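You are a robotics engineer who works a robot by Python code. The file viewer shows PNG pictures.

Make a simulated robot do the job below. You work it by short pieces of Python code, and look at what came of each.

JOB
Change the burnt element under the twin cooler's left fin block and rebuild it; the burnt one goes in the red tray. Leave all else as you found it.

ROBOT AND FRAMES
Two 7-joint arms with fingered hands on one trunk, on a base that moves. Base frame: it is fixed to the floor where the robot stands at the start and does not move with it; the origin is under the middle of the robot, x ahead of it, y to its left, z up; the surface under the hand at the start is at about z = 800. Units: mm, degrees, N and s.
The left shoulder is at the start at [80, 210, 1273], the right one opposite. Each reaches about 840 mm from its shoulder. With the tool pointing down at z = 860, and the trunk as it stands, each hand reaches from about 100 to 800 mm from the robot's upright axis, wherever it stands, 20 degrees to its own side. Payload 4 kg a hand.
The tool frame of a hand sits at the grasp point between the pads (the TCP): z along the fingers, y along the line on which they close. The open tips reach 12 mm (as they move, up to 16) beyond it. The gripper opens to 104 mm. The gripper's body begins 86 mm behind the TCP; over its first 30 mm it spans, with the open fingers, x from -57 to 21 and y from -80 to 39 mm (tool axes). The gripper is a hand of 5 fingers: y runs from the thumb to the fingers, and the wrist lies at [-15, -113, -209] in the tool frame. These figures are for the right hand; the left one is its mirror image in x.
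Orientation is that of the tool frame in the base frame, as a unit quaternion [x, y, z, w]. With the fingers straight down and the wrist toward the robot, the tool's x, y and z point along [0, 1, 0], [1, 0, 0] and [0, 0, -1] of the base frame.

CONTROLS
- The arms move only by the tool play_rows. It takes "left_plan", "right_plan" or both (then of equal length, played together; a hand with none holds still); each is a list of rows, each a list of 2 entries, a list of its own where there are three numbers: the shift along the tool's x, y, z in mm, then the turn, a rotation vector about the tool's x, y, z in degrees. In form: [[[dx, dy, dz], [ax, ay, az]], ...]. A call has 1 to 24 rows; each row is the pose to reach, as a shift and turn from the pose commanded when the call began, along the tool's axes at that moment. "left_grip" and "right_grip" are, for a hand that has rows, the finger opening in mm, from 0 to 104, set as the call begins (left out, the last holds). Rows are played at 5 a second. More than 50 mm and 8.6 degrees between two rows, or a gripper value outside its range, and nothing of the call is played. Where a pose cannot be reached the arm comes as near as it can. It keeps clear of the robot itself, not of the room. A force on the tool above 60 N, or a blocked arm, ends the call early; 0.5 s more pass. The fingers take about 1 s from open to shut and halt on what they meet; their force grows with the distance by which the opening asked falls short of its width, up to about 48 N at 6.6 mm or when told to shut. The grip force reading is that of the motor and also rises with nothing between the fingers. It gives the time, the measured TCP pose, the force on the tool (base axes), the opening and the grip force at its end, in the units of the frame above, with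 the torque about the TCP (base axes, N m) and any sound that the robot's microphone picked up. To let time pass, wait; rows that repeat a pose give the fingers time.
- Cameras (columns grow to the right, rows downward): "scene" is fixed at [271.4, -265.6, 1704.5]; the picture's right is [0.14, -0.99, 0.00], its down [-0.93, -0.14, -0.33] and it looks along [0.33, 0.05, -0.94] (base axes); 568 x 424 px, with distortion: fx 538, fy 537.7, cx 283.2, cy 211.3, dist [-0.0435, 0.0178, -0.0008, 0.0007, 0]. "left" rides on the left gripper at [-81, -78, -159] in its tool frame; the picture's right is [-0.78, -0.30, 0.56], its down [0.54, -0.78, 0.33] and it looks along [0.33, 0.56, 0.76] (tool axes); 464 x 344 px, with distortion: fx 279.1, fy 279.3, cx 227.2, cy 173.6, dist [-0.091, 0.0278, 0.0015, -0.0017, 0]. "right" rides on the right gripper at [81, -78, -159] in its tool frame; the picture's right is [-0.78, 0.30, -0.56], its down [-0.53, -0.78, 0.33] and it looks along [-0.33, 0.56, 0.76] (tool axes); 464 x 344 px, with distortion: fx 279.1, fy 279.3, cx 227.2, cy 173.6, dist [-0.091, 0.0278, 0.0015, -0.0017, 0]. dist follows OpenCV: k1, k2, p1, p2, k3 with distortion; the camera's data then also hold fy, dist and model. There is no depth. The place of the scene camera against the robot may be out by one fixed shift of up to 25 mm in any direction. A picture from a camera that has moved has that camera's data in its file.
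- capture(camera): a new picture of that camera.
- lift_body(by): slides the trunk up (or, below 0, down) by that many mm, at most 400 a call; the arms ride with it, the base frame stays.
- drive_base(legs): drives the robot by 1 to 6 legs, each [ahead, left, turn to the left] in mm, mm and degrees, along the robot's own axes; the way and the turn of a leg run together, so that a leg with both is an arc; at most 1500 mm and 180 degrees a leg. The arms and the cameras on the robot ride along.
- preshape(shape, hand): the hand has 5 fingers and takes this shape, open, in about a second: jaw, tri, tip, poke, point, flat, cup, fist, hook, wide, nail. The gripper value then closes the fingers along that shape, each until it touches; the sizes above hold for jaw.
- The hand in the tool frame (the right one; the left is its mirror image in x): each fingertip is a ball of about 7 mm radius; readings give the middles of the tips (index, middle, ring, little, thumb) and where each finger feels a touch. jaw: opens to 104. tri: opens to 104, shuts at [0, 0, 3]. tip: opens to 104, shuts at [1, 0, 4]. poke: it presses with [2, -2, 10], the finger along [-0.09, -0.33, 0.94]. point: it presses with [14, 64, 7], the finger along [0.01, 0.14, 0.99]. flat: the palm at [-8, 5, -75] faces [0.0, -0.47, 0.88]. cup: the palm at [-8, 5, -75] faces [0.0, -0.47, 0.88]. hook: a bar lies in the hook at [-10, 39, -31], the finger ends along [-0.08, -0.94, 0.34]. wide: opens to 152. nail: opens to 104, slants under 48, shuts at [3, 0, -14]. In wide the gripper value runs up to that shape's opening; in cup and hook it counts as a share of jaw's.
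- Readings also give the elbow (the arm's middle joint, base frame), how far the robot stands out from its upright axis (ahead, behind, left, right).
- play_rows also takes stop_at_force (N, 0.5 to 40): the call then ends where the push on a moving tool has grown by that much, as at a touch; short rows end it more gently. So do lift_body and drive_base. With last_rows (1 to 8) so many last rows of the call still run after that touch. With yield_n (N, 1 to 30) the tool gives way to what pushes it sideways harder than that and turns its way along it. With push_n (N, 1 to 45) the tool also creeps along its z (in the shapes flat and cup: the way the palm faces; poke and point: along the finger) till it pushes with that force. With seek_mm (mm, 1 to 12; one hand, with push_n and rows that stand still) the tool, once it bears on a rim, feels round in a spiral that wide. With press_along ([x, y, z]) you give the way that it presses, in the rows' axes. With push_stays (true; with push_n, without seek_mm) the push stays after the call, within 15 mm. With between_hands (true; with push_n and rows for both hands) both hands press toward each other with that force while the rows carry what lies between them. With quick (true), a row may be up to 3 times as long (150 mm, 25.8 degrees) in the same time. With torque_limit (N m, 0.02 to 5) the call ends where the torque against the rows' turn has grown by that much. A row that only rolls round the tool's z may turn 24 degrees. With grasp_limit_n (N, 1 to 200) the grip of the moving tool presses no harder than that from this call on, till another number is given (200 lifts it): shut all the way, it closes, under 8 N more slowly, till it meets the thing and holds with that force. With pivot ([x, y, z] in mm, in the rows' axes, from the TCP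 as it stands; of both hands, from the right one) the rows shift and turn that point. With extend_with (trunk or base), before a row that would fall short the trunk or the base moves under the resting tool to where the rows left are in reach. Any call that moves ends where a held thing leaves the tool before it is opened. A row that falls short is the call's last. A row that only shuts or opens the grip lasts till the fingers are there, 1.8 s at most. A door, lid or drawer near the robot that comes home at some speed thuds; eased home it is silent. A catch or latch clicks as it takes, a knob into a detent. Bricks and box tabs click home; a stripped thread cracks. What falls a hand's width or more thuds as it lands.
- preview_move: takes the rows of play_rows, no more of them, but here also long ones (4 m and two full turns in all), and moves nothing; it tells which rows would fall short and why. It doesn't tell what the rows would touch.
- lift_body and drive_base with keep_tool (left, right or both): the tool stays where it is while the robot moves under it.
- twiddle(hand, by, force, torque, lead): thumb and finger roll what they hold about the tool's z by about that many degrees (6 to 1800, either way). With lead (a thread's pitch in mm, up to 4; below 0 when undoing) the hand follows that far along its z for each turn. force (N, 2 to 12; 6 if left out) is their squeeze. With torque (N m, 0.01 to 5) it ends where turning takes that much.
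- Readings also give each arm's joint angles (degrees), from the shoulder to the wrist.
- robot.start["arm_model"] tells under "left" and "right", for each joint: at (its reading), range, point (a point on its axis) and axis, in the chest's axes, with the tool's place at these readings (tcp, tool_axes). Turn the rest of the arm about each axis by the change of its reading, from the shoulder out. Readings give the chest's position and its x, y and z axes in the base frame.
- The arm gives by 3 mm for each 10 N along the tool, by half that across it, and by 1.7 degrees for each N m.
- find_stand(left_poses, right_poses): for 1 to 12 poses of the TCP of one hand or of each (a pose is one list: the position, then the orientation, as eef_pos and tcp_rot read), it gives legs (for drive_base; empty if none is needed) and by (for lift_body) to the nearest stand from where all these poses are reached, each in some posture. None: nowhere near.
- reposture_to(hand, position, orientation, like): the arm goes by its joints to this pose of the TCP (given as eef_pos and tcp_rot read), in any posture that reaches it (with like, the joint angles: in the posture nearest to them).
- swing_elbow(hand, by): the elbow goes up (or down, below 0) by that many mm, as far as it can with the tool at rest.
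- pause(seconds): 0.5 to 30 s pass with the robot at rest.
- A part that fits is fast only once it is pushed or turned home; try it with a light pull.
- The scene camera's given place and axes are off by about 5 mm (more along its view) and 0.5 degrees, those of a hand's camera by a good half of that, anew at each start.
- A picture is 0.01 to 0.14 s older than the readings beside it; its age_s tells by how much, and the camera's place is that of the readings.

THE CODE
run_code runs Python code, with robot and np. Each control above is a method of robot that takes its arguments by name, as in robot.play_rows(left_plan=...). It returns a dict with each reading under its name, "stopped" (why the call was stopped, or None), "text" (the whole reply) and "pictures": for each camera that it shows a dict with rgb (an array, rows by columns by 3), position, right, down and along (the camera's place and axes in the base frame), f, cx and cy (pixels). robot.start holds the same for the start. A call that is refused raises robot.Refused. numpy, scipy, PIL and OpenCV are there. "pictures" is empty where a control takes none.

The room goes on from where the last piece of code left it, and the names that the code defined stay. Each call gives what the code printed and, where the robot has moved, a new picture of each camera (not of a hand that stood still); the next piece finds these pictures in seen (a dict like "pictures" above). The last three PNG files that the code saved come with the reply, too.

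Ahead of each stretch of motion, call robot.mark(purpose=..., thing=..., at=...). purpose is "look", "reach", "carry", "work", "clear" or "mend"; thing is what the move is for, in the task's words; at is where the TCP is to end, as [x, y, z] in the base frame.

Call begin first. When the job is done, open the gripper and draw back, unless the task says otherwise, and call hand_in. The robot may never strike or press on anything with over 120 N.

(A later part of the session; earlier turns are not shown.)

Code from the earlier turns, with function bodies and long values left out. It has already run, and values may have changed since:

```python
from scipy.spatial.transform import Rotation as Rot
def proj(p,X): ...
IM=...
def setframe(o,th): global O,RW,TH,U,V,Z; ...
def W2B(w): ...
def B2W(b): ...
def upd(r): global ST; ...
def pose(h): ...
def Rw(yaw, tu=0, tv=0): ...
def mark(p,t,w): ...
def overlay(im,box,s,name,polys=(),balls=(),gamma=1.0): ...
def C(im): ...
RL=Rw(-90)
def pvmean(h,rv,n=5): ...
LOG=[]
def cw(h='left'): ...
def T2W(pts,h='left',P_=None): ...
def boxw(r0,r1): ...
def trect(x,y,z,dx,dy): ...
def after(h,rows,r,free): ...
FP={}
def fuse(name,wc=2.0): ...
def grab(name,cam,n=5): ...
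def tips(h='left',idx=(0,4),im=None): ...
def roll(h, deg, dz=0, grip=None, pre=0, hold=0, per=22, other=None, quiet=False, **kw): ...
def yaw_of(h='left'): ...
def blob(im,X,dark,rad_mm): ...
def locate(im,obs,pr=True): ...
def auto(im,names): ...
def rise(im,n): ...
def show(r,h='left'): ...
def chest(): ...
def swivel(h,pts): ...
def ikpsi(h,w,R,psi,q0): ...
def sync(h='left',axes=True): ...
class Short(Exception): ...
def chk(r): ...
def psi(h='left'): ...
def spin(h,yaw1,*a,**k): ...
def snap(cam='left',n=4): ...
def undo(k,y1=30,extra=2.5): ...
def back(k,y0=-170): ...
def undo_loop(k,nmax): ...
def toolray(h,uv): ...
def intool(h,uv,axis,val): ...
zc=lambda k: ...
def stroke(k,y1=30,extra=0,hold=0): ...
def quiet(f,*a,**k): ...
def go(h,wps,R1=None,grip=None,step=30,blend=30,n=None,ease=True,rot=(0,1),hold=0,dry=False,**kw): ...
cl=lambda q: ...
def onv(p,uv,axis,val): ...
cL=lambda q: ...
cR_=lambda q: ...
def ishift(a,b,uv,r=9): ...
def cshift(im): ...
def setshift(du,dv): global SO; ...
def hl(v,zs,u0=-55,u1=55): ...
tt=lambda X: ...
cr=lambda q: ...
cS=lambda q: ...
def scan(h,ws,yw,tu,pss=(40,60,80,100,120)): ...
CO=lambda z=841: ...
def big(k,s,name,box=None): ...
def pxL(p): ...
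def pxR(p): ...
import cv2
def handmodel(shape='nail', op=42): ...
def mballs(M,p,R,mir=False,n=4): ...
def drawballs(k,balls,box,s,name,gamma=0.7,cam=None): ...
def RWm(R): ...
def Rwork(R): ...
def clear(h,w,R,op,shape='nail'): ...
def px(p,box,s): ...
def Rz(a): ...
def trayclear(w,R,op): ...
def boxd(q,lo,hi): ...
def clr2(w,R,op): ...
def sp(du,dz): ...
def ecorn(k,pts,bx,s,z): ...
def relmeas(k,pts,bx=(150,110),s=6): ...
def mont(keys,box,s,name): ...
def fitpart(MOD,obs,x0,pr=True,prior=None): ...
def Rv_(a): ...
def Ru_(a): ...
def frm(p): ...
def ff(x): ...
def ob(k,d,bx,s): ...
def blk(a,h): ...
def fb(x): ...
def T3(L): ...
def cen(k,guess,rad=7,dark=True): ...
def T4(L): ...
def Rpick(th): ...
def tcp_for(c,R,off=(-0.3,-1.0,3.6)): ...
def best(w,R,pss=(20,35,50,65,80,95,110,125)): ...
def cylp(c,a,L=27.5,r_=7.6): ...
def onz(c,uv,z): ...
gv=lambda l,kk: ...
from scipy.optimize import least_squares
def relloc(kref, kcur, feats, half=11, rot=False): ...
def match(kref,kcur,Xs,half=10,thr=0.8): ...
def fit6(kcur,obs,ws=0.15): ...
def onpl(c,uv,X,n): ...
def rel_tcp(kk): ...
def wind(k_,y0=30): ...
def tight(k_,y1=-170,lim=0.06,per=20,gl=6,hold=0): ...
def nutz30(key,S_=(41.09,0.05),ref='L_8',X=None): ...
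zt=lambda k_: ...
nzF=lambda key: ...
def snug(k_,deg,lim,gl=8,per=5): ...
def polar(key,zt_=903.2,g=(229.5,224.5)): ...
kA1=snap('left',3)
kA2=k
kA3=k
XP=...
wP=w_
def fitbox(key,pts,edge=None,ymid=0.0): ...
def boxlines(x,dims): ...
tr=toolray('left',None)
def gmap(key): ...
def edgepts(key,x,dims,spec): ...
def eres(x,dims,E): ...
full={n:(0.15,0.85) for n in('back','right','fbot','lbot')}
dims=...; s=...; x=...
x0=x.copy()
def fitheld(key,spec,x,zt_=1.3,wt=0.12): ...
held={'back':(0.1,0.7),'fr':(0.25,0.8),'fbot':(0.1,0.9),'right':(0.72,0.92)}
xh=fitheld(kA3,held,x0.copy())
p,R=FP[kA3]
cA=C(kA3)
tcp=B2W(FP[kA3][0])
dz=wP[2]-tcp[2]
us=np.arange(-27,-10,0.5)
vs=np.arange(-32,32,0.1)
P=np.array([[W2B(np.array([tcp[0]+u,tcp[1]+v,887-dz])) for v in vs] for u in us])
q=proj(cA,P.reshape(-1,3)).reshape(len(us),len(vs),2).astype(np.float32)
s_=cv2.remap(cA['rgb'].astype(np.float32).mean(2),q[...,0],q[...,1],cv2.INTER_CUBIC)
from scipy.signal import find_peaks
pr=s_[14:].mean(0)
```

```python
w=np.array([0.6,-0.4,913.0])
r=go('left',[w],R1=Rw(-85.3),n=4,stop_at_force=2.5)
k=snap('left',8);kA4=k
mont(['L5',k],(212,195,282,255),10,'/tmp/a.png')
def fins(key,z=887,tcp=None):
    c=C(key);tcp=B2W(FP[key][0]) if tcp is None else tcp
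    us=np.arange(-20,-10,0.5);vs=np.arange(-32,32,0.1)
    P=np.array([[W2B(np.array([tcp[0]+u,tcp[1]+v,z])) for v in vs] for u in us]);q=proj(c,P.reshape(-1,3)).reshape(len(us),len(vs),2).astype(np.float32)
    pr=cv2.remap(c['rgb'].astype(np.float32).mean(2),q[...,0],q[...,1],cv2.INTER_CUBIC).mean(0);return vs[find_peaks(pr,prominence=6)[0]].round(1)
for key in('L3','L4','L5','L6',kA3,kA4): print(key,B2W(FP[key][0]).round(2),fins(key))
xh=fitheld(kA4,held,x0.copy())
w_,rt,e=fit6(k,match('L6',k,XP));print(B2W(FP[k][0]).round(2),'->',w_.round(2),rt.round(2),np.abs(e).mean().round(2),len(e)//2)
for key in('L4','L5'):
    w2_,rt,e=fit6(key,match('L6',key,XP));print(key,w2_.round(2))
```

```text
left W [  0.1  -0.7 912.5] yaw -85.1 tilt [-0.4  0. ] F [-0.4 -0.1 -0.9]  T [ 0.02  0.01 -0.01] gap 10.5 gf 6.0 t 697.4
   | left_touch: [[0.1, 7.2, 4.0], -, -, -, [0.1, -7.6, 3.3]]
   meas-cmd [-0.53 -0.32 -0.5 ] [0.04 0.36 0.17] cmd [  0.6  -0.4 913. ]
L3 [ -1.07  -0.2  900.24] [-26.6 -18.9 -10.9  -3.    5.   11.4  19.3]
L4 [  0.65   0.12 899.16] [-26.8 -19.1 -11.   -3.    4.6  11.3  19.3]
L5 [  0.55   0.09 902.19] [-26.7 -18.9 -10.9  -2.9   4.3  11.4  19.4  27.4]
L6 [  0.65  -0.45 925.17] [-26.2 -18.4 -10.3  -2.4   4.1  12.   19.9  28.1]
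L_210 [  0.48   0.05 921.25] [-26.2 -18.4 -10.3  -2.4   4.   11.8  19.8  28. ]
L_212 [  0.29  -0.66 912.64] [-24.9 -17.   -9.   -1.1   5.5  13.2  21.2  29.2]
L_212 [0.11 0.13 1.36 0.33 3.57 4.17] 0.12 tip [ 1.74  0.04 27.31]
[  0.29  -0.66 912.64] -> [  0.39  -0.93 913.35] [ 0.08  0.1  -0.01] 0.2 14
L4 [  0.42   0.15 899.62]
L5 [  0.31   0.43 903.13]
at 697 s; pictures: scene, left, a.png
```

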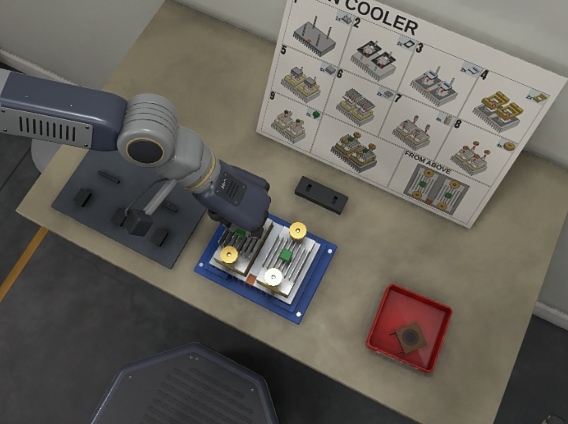

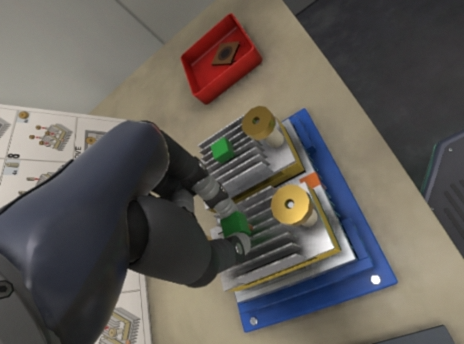

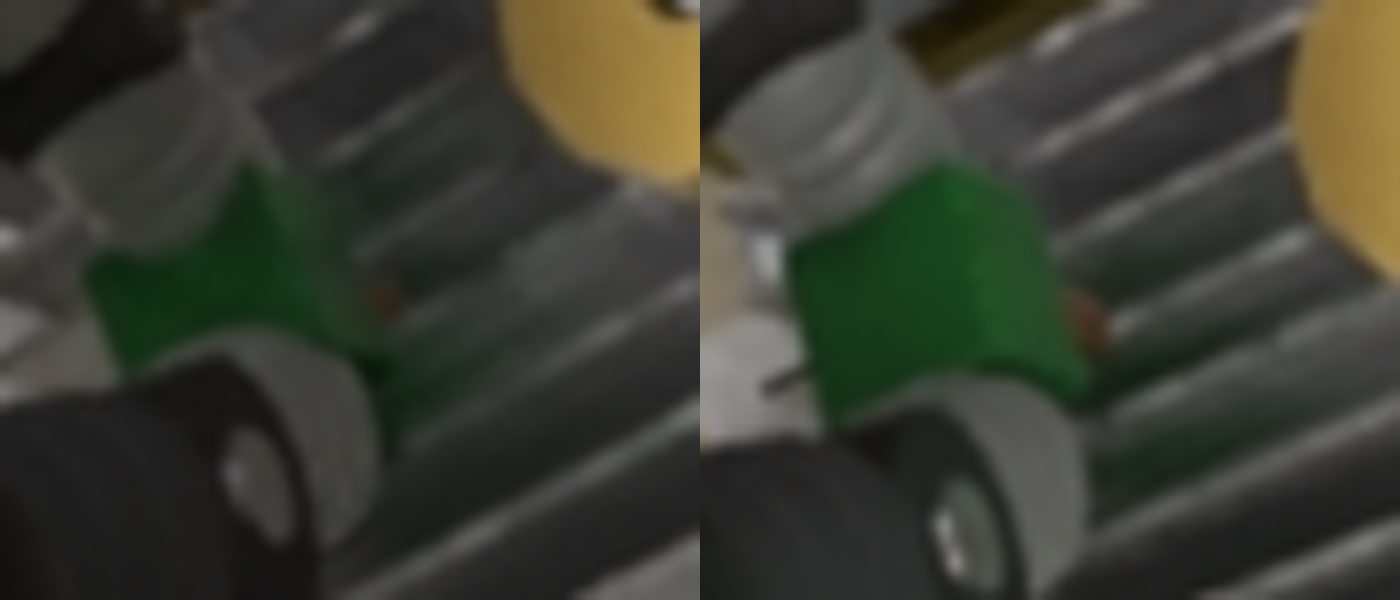

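```python
w=cw()+np.array([-0.2,1.7,-3.0])
r=go('left',[w],n=2,stop_at_force=2.5)
k=snap('left',8);kA5=k
w_,rt,e=fit6(k,match('L6',k,XP));print(B2W(FP[k][0]).round(2),'->',w_.round(2))
print(fins(k))
mont([kA4,k],(212,195,282,255),10,'/tmp/a.png')
```

```text
left W [ -1.    0.4 908.9] yaw -85.1 tilt [-0.4  0. ] F [ 0.3 -0.3  0.7]  T [-0.    0.01  0.02] gap 10.5 gf 5.7 t 698.1
   | left_touch: [[-0.6, 8.1, 3.6], -, -, -, [-0.3, -7.0, 3.1]]
   meas-cmd [-1.44 -0.92 -1.1 ] [0.04 0.36 0.17] cmd [  0.4   1.3 910. ]
[  0.27   0.76 909.6 ] -> [  0.15   0.71 910.  ]
[-26.8 -18.9 -10.8  -2.9   3.6  11.4  19.4  27.5]
at 698 s; pictures: scene, left, a.png
```

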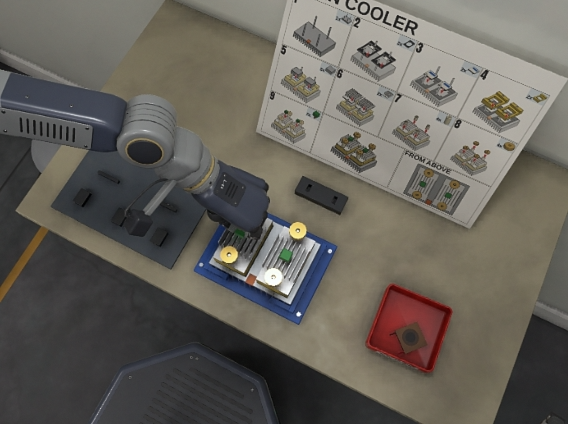

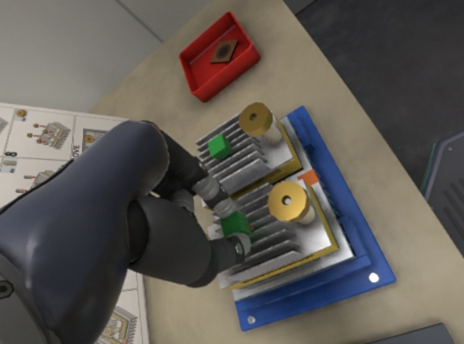

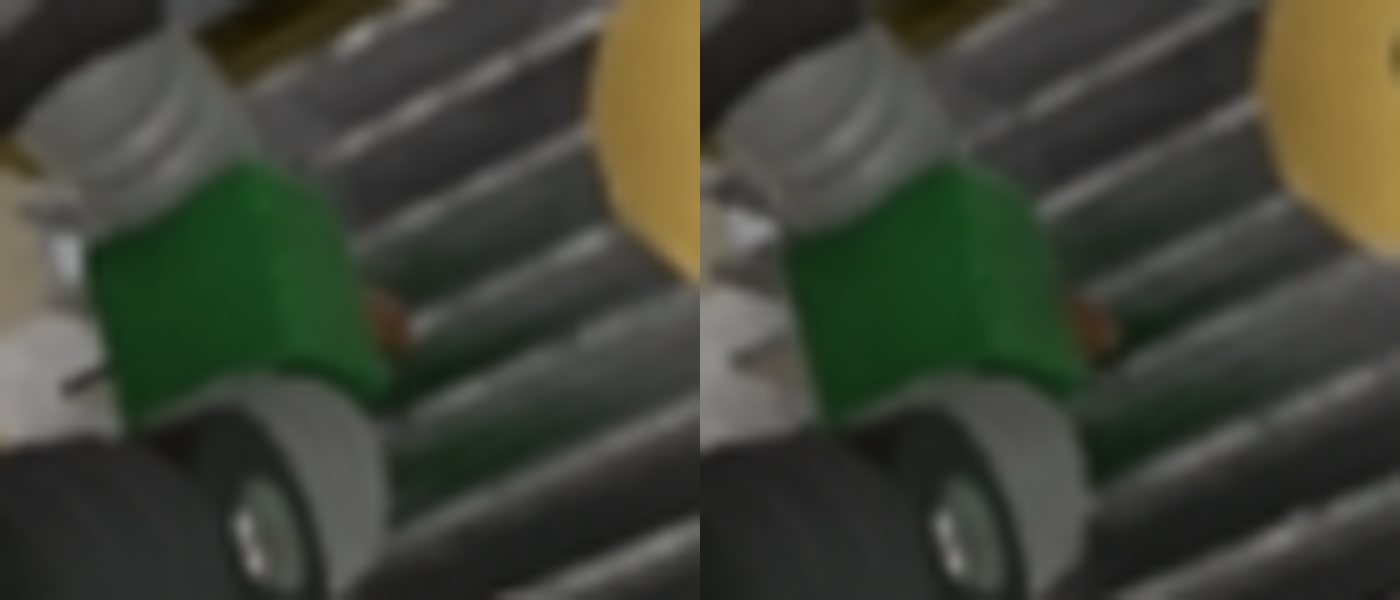

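```python
w=cw()+np.array([0,0.15,0]);w[2]=898.8
r=go('left',[w],n=9,ease=False,stop_at_force=3)
sync('left')
k=snap('left',8);kA6=k
w_,rt,e=fit6(k,match('L6',k,XP));print(B2W(FP[k][0]).round(2),'->',w_.round(2))
print(fins(k))
mont(['L4',k],(212,195,282,255),10,'/tmp/a.png')
```

```text
left W [  0.4   1.5 898.3] yaw -85.2 tilt [-0.3 -0.1] F [-0.7 -0.5  2.2]  T [-0.    0.01 -0.01] gap 11.0 gf 6.1 t 700.3
   | left_touch: [[-0.5, 8.4, 4.5], -, -, -, [-0.1, -9.0, 2.7]]
   meas-cmd [-0.02  0.04 -0.5 ] [-0.07  0.34  0.06] cmd [  0.4   1.4 898.8]
sync left [  0.41   1.38 898.  ] yaw -85.29 tilt [ 0.01 -0.14] vs tracked [ 0.01 -0.07 -0.8 ] vs meas [ 0.03 -0.12 -0.3 ]
[  0.17   1.46 898.51] -> [ -0.06   1.14 899.78]
[-26.7 -18.9 -10.9  -3.    4.   11.4  19.3]
at 700 s; pictures: scene, left, a.png
```

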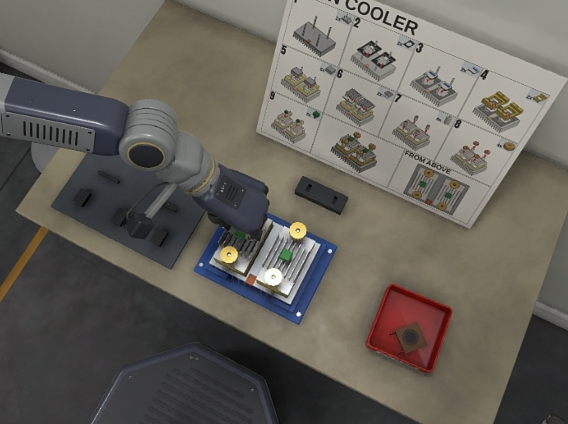

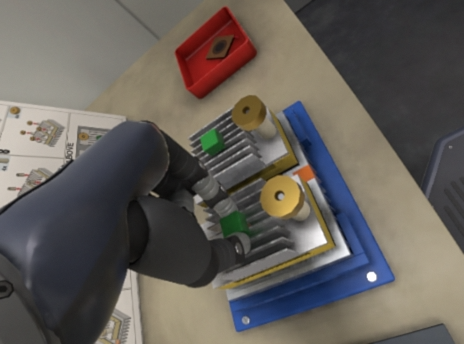

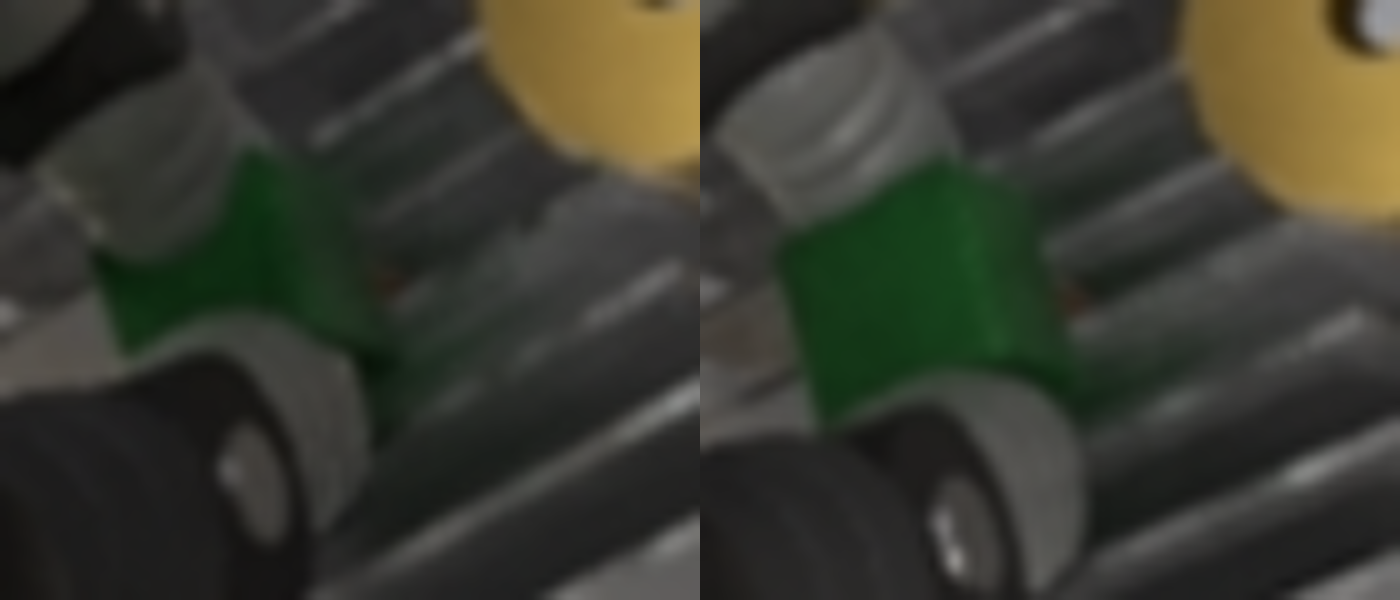

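```python
mark('work','probe',cw())
rows=[[[0,0,0],[0,0,0]]]*6
r=upd(robot.play_rows(left_plan=rows,push_n=9,grasp_limit_n=9,left_grip=0));show(r);LOG.append(r['text'])
sync('left')
k=snap('left',8);kA7=k
w_,rt,e=fit6(k,match('L6',k,XP));print(B2W(FP[k][0]).round(2),'->',w_.round(2))
mont([kA6,k],(212,195,282,255),10,'/tmp/a.png')
```

```text
left W [  3.2   1.  895.8] yaw -84.9 tilt [ 0.1 -0.4] F [ 7.3  0.  10.9] Fm [ 4.9 -0.8  8.3] T [-0.13 -0.32  0.1 ] gap 9.9 gf 8.9 t 702.6
   | heard: snap
sync left [  0.37   1.3  892.03] yaw -85.29 tilt [-0.11 -0.01] vs tracked [-0.05 -0.08 -5.97] vs meas [-2.83  0.33 -3.77]
[  2.19   0.96 893.72] -> [  4.12   1.19 895.78]
at 703 s; pictures: scene, left, a.png
```

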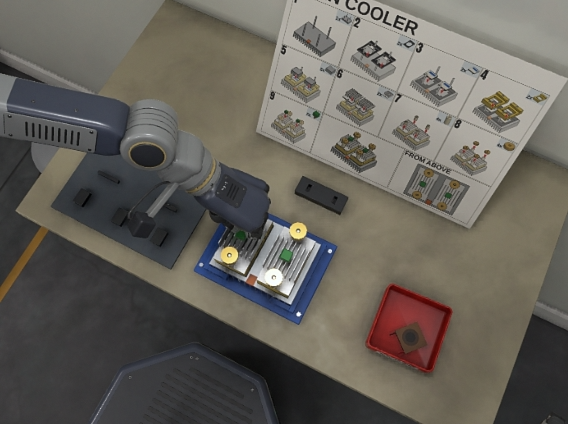

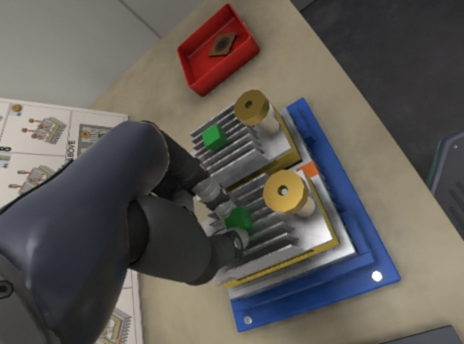

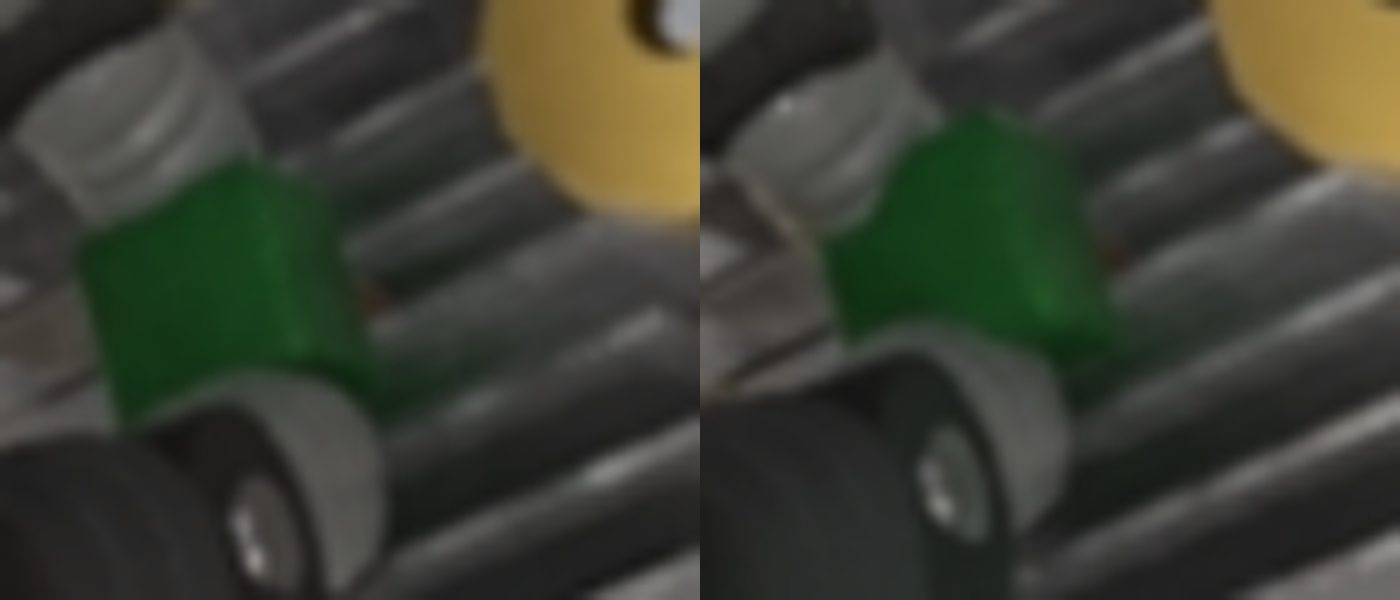

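```python
print(LOG[-1])
ks=snap('scene',4)
big(kA7,5,'/tmp/a.png',(150,130,350,310));big(ks,12,'/tmp/b.png',(205,190,285,275))
```

```text
time_s: 702.6
left_eef_pos: [524.6, -162.3, 895.8]
left_tcp_rot: [0.993, -0.118, 0.0, 0.004]
left_wrist_force: [6.9, -2.3, 10.9]
left_mean force: [4.39, -2.36, 8.29]
left_ft_torque: [-0.22, -0.26, 0.1]
left_finger_gap: 9.9
left_grasp_force: 8.9
left_shape: tip
left_fingertips: [[-0.9, 8.5, 3.4], [7.7, -2.4, -58.9], [24.8, -4.7, -66.3], [37.9, -4.8, -70.1], [-1.6, -10.4, 2.7]]
left_joint angles: [31.3, 91.3, -109.5, 97.9, 107.8, -36.1, -30.7]
left_elbow: [562.2, 230.3, 1202.9]
right_eef_pos: [257.9, -570.0, 974.7]
right_tcp_rot: [0.812, 0.584, -0.001, -0.005]
right_wrist_force: [0.4, 0.7, 0.5]
right_mean force: [0.12, 0.07, 0.13]
right_ft_torque: [0.03, -0.01, 0.02]
right_finger_gap: 42.5
right_grasp_force: 0.0
right_shape: nail
right_fingertips: [[1.1, 27.8, -14.0], [-8.9, -4.5, -47.1], [-24.6, -7.2, -54.8], [-37.9, -8.3, -63.2], [1.3, -29.0, -14.7]]
right_joint angles: [103.3, 39.0, -39.8, 113.7, 61.7, -107.8, -26.0]
right_elbow: [37.2, -399.1, 949.3]
left joints allow a turn about the tool's z of: [160.0, -10.0]
trunk travel left (down, up): [-565.0, 275.0]
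robot x, y, heading: [131.9, -27.7, -18.1]
stands out: [481.0, 270.0, 451.0, 537.0]
chest position: [132.5, -32.3, 1190.5]
chest axes: [[0.9495, -0.3137, -0.002], [0.3137, 0.9495, 0.0009], [0.0016, -0.0015, 1.0]]
heard: snap
at 707 s; pictures: a.png, b.png
```

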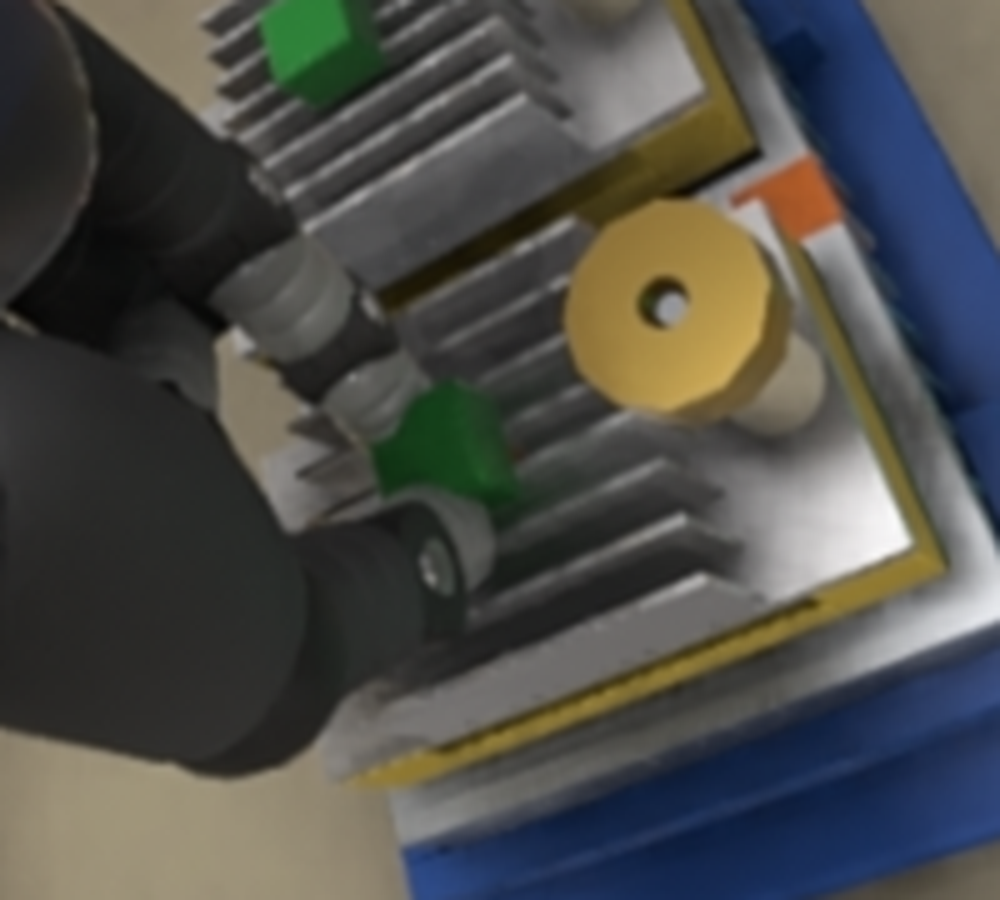

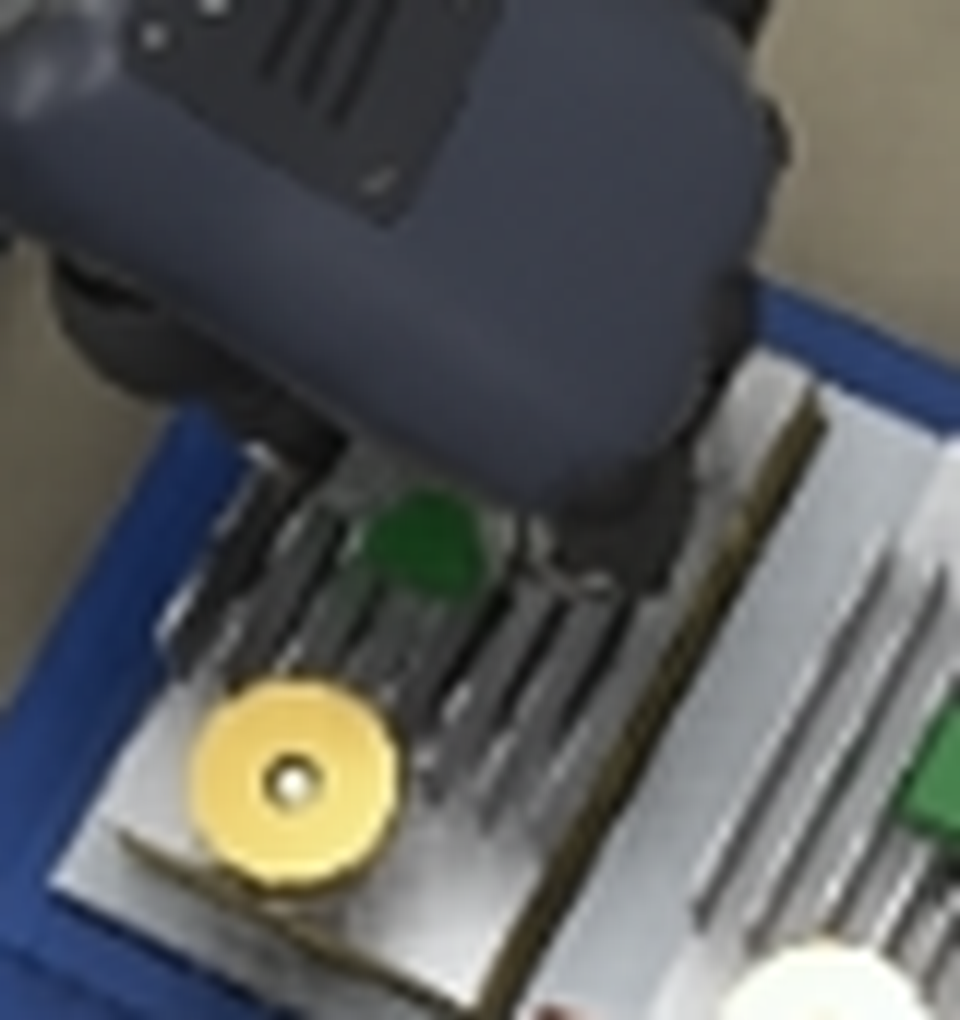

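```python
w=np.array([0.2,1.2,898.8]);mark('work','probe',w)
r=go('left',[w],n=3,grip=25)
k=snap('left',8);kA8=k
w_,rt,e=fit6(k,match('L6',k,XP));print(B2W(FP[k][0]).round(2),'->',w_.round(2))
w3,rt,e=fit6('L3',match('L6','L3',XP));print('L3',w3.round(2))
print(fins(k),fins('L3'))
sp={n:full[n] for n in('back','right','fbot','fr')}
x8=fitheld(k,sp,x0.copy(),w_[2]-898.3,0.5);x3=fitheld('L3',sp,x0+[1.5,0,1,0,0,0],w3[2]-898.3,0.5)
print((w_+RW@FP[k][1]@x8[:3]).round(2),(w3+RW@FP['L3'][1]@x3[:3]).round(2))
mont(['L3',k],(205,195,285,260),9,'/tmp/a.png')
```

```text
left W [  0.1   1.8 898.8] yaw -85.1 tilt [-0.4  0. ] F [ 1.  -0.5  0.3]  T [0.04 0.04 0.01] gap 25.5 gf 0.1 t 707.7
   meas-cmd [-0.14  0.61  0.  ] [0.05 0.25 0.16] cmd [  0.2   1.2 898.8]
[ -0.11   1.1  898.53] -> [ -0.05   2.2  898.63]
L3 [ -1.44   0.1  901.29]
[-28.3 -20.5 -12.4  -4.4   2.4   9.9  17.8  29.8] [-26.6 -18.9 -10.9  -3.    5.   11.4  19.3]
L_217 [-0.57  1.12  0.45  0.04  0.36  3.48] 0.21 tip [-0.4   1.1  26.45]
L3 [ 2.07  0.37  3.08 -0.04  0.35 -2.03] 0.15 tip [ 2.23  0.39 29.08]
[ -0.52   1.04 898.18] [  0.64  -0.27 898.22]
at 708 s; pictures: scene, left, a.png
```

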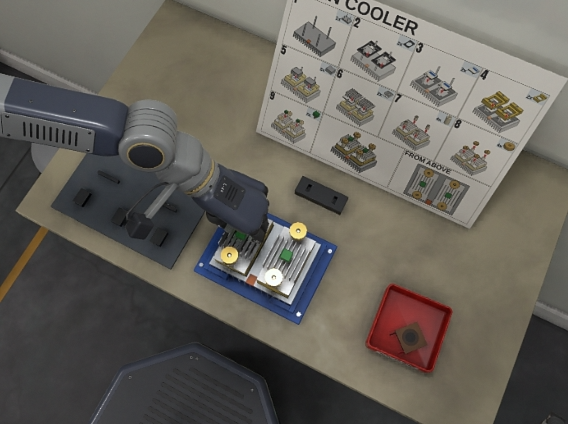

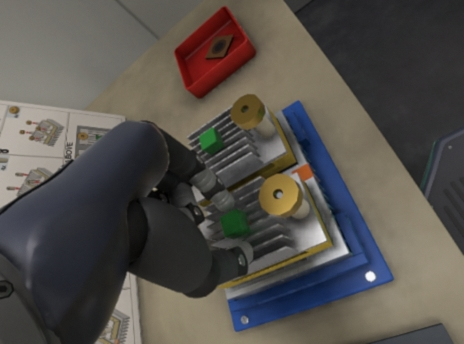

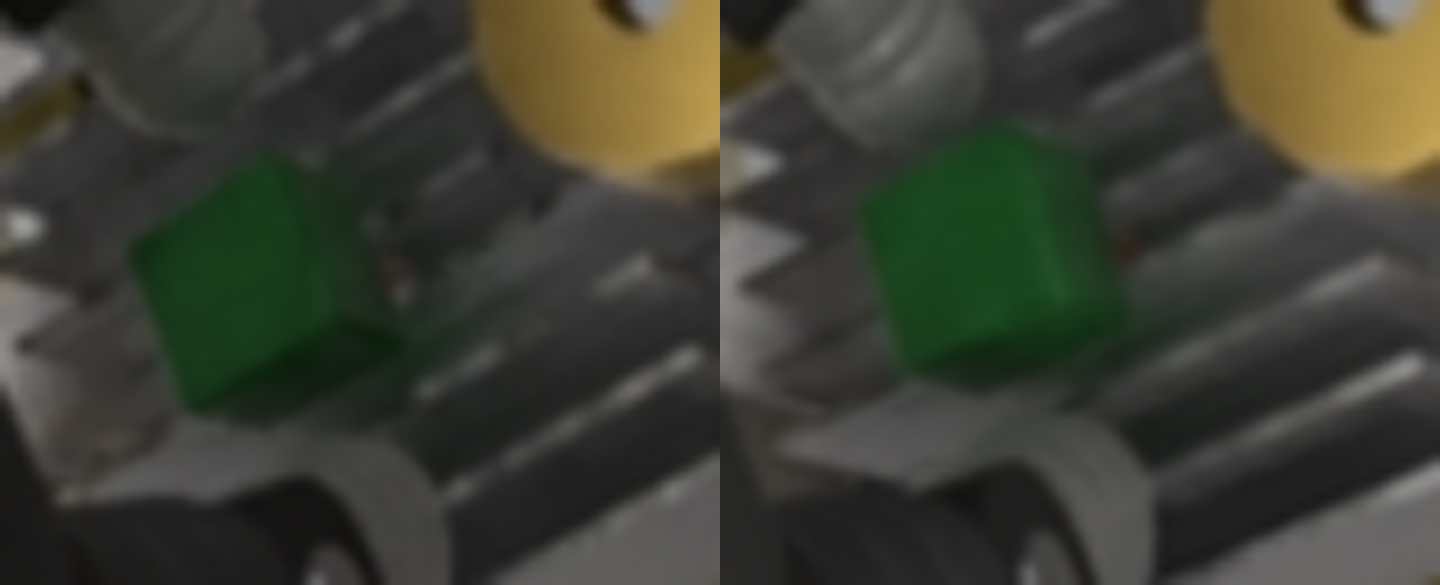

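```python
w=np.array([-0.2,-0.2,898.6]);w=cw()+np.array([-0.3,-1.0,0.2])
r=go('left',[w],n=1,grip=4,hold=3,grasp_limit_n=3)
kB1=snap('left',4)
r=go('left',[w+[0,0,1.2]],n=3,ease=False,hold=3,stop_at_force=2.0)
k=snap('left',4);kB2=k
for key in(kB1,kB2):
    w_,rt,e=fit6(key,match('L6',key,XP));xx=fitheld(key,held,x8.copy(),w_[2]-898.3,0.5);print(w_.round(2),(w_+RW@FP[key][1]@xx[:3]).round(2))
mont([kB1,kB2],(205,195,285,260),9,'/tmp/a.png')
```

```text
left W [  1.1  -0.1 897.1] yaw -85.1 tilt [-0.4  0. ] F [ 0.7 -1.   0.7] Fm [0.2 0.7 1.2] T [0.   0.   0.02] gap 10.8 gf 2.7 t 710.3
   | left_touch: [[0.8, 8.2, 4.4], -, -, -, [-0.3, -8.2, 3.1]]
   meas-cmd [ 1.21 -0.25 -1.9 ] [0.05 0.25 0.16] cmd [ -0.1   0.2 899. ]
left W [ -0.7   0.6 899.6] yaw -85.1 tilt [-0.4  0. ] F [-0.3  0.4 -2.9] Fm [ 0.3  0.5 -1.3] T [-0.01 -0.03  0.  ] gap 10.2 gf 3.7 t 712.8
   | left_touch: [[-0.4, 8.2, 3.9], -, -, -, [0.2, -6.7, 3.1]]
   | stopped in row 6 (left hand): the force on the tool changed by as much as was asked; the commanded pose now lies on the row's line, as far along as the tool got
   meas-cmd [-0.59  0.4  -0.2 ] [0.05 0.25 0.16] cmd [ -0.1   0.2 899.8]
L_218 [-0.57  0.31  0.03 -0.01  0.49  2.83] 0.19 tip [-0.35  0.32 26.03]
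[ -0.15   0.98 898.2 ] [ -0.69   0.62 898.18]
L_219 [-0.48  0.54  1.6  -0.06  0.34  4.31] 0.19 tip [-0.33  0.58 27.6 ]
[ -0.18   1.24 899.78] [ -0.62   0.67 898.18]
at 713 s; pictures: scene, left, a.png
```

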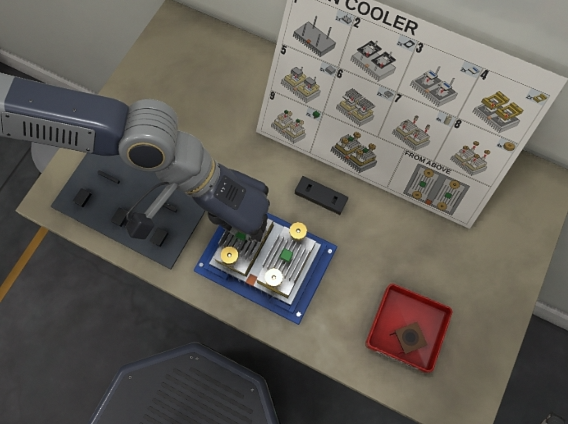

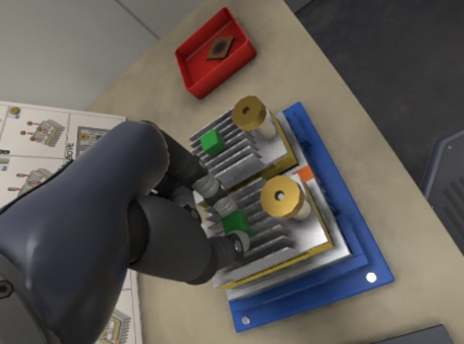

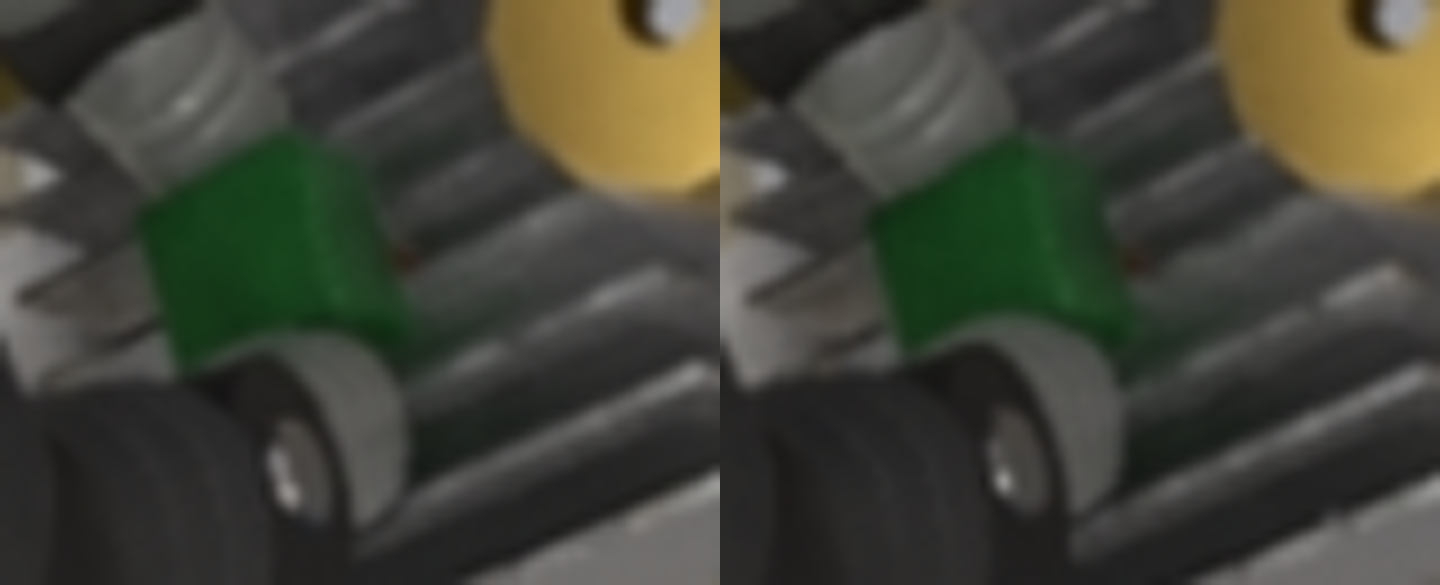

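```python
sync('left')
wE=np.array([-70,210,965.]);mark('clear','probe',wE)
c_=cw()
r=go('left',[c_+[0,0,-0.3]],n=1,grip=30)
r=go('left',[c_+[0,0,45],wE],R1=RL,n=13,blend=30,grip=42)
k=snap('left',8);ks=snap('scene',8);kFin=k;ksFin=ks
big(k,2,'/tmp/a.png')
S0=[kk for kk in IM if kk[0]=='S'][0];print(S0)
mont([S0,ks],(185,185,345,330),5,'/tmp/b.png')
mont([S0,ks],(0,0,568,424),1,'/tmp/c.png')
```

```text
sync left [ -0.39   0.75 899.07] yaw -85.2 tilt [-0.29 -0.02] vs tracked [-0.29  0.55 -0.73] vs meas [ 0.3   0.15 -0.53]
left W [ -0.2   0.4 900.1] yaw -85.1 tilt [-0.4  0. ] F [ 1.  -0.6  0.2]  T [-0.03  0.01  0.  ] gap 26.8 gf 0.0 t 714.2
   meas-cmd [ 0.2  -0.4   1.33] [0.07 0.07 0.07] cmd [ -0.4   0.8 898.8]
left W [-69.3 209.3 965.3] yaw -89.7 tilt [-0.1 -0. ] F [ 0.3  0.3 -0.1]  T [ 0.01 -0.06 -0.02] gap 36.5 gf 0.1 t 717.9
   meas-cmd [ 0.66 -0.69  0.3 ] [-0.02  0.11  0.35] cmd [-70. 210. 965.]
S0
at 718 s; pictures: scene, left, a.png, b.png, c.png
```

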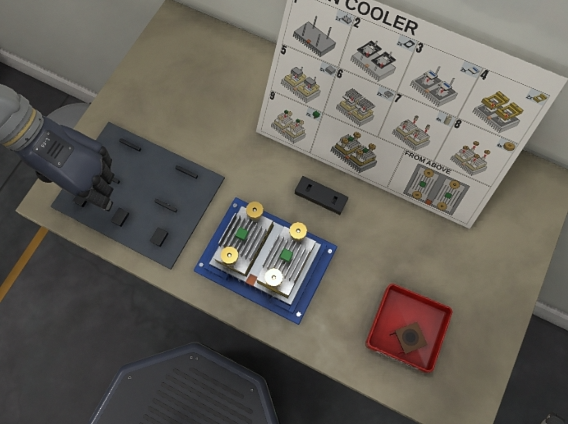

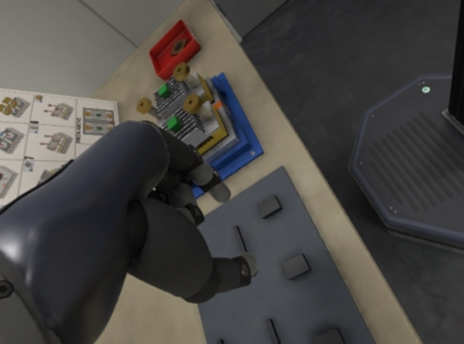

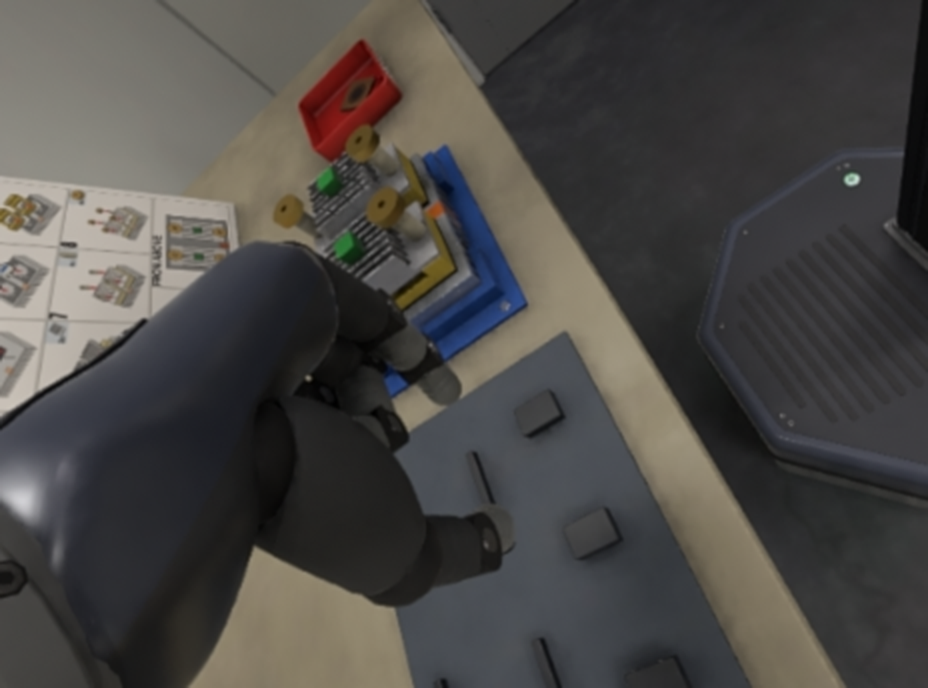

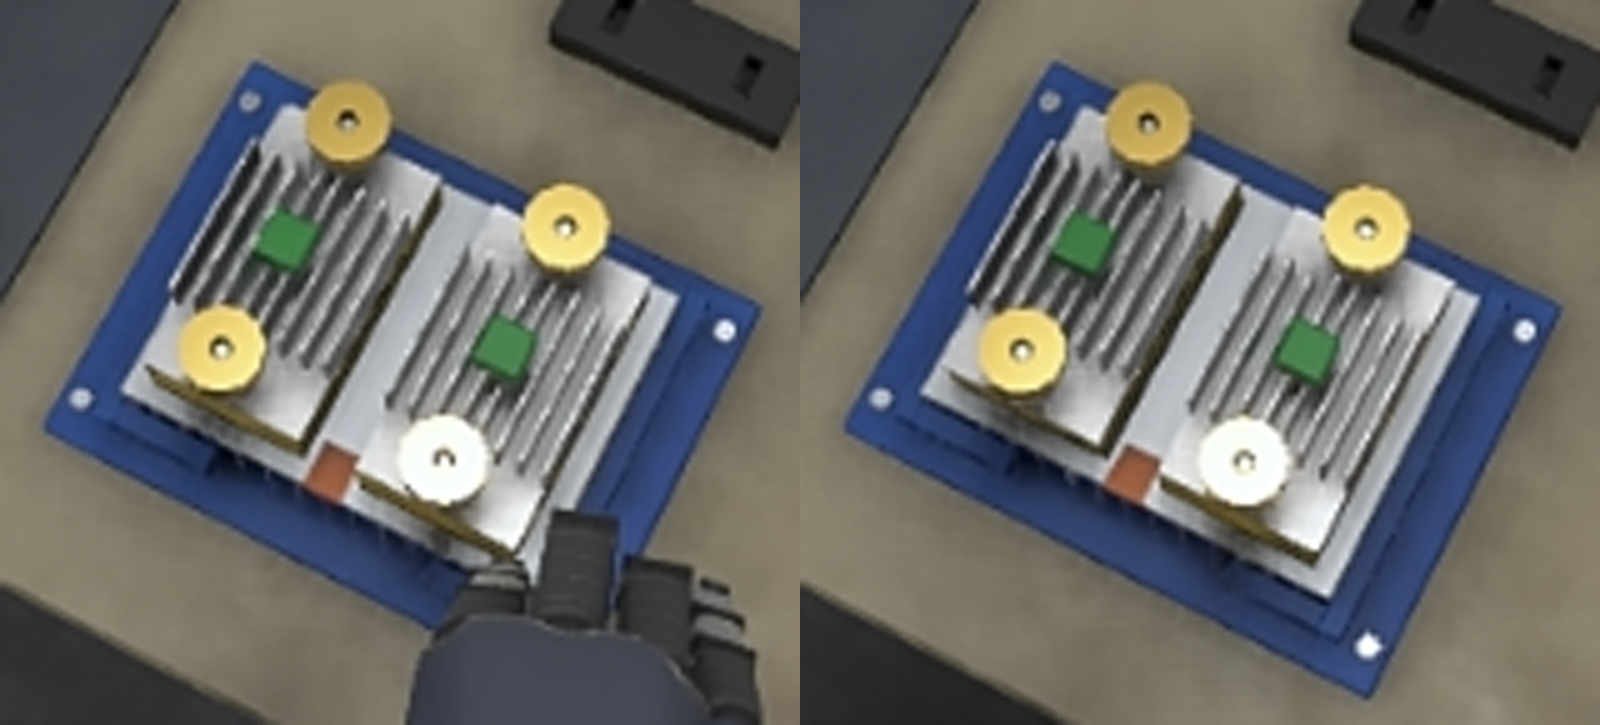

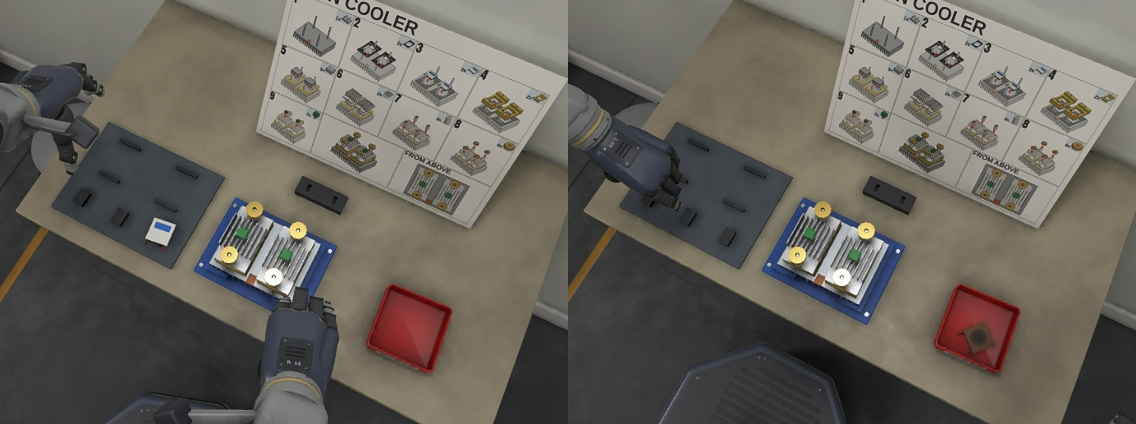

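Request:
hand_in()

```text
Handed in.
```

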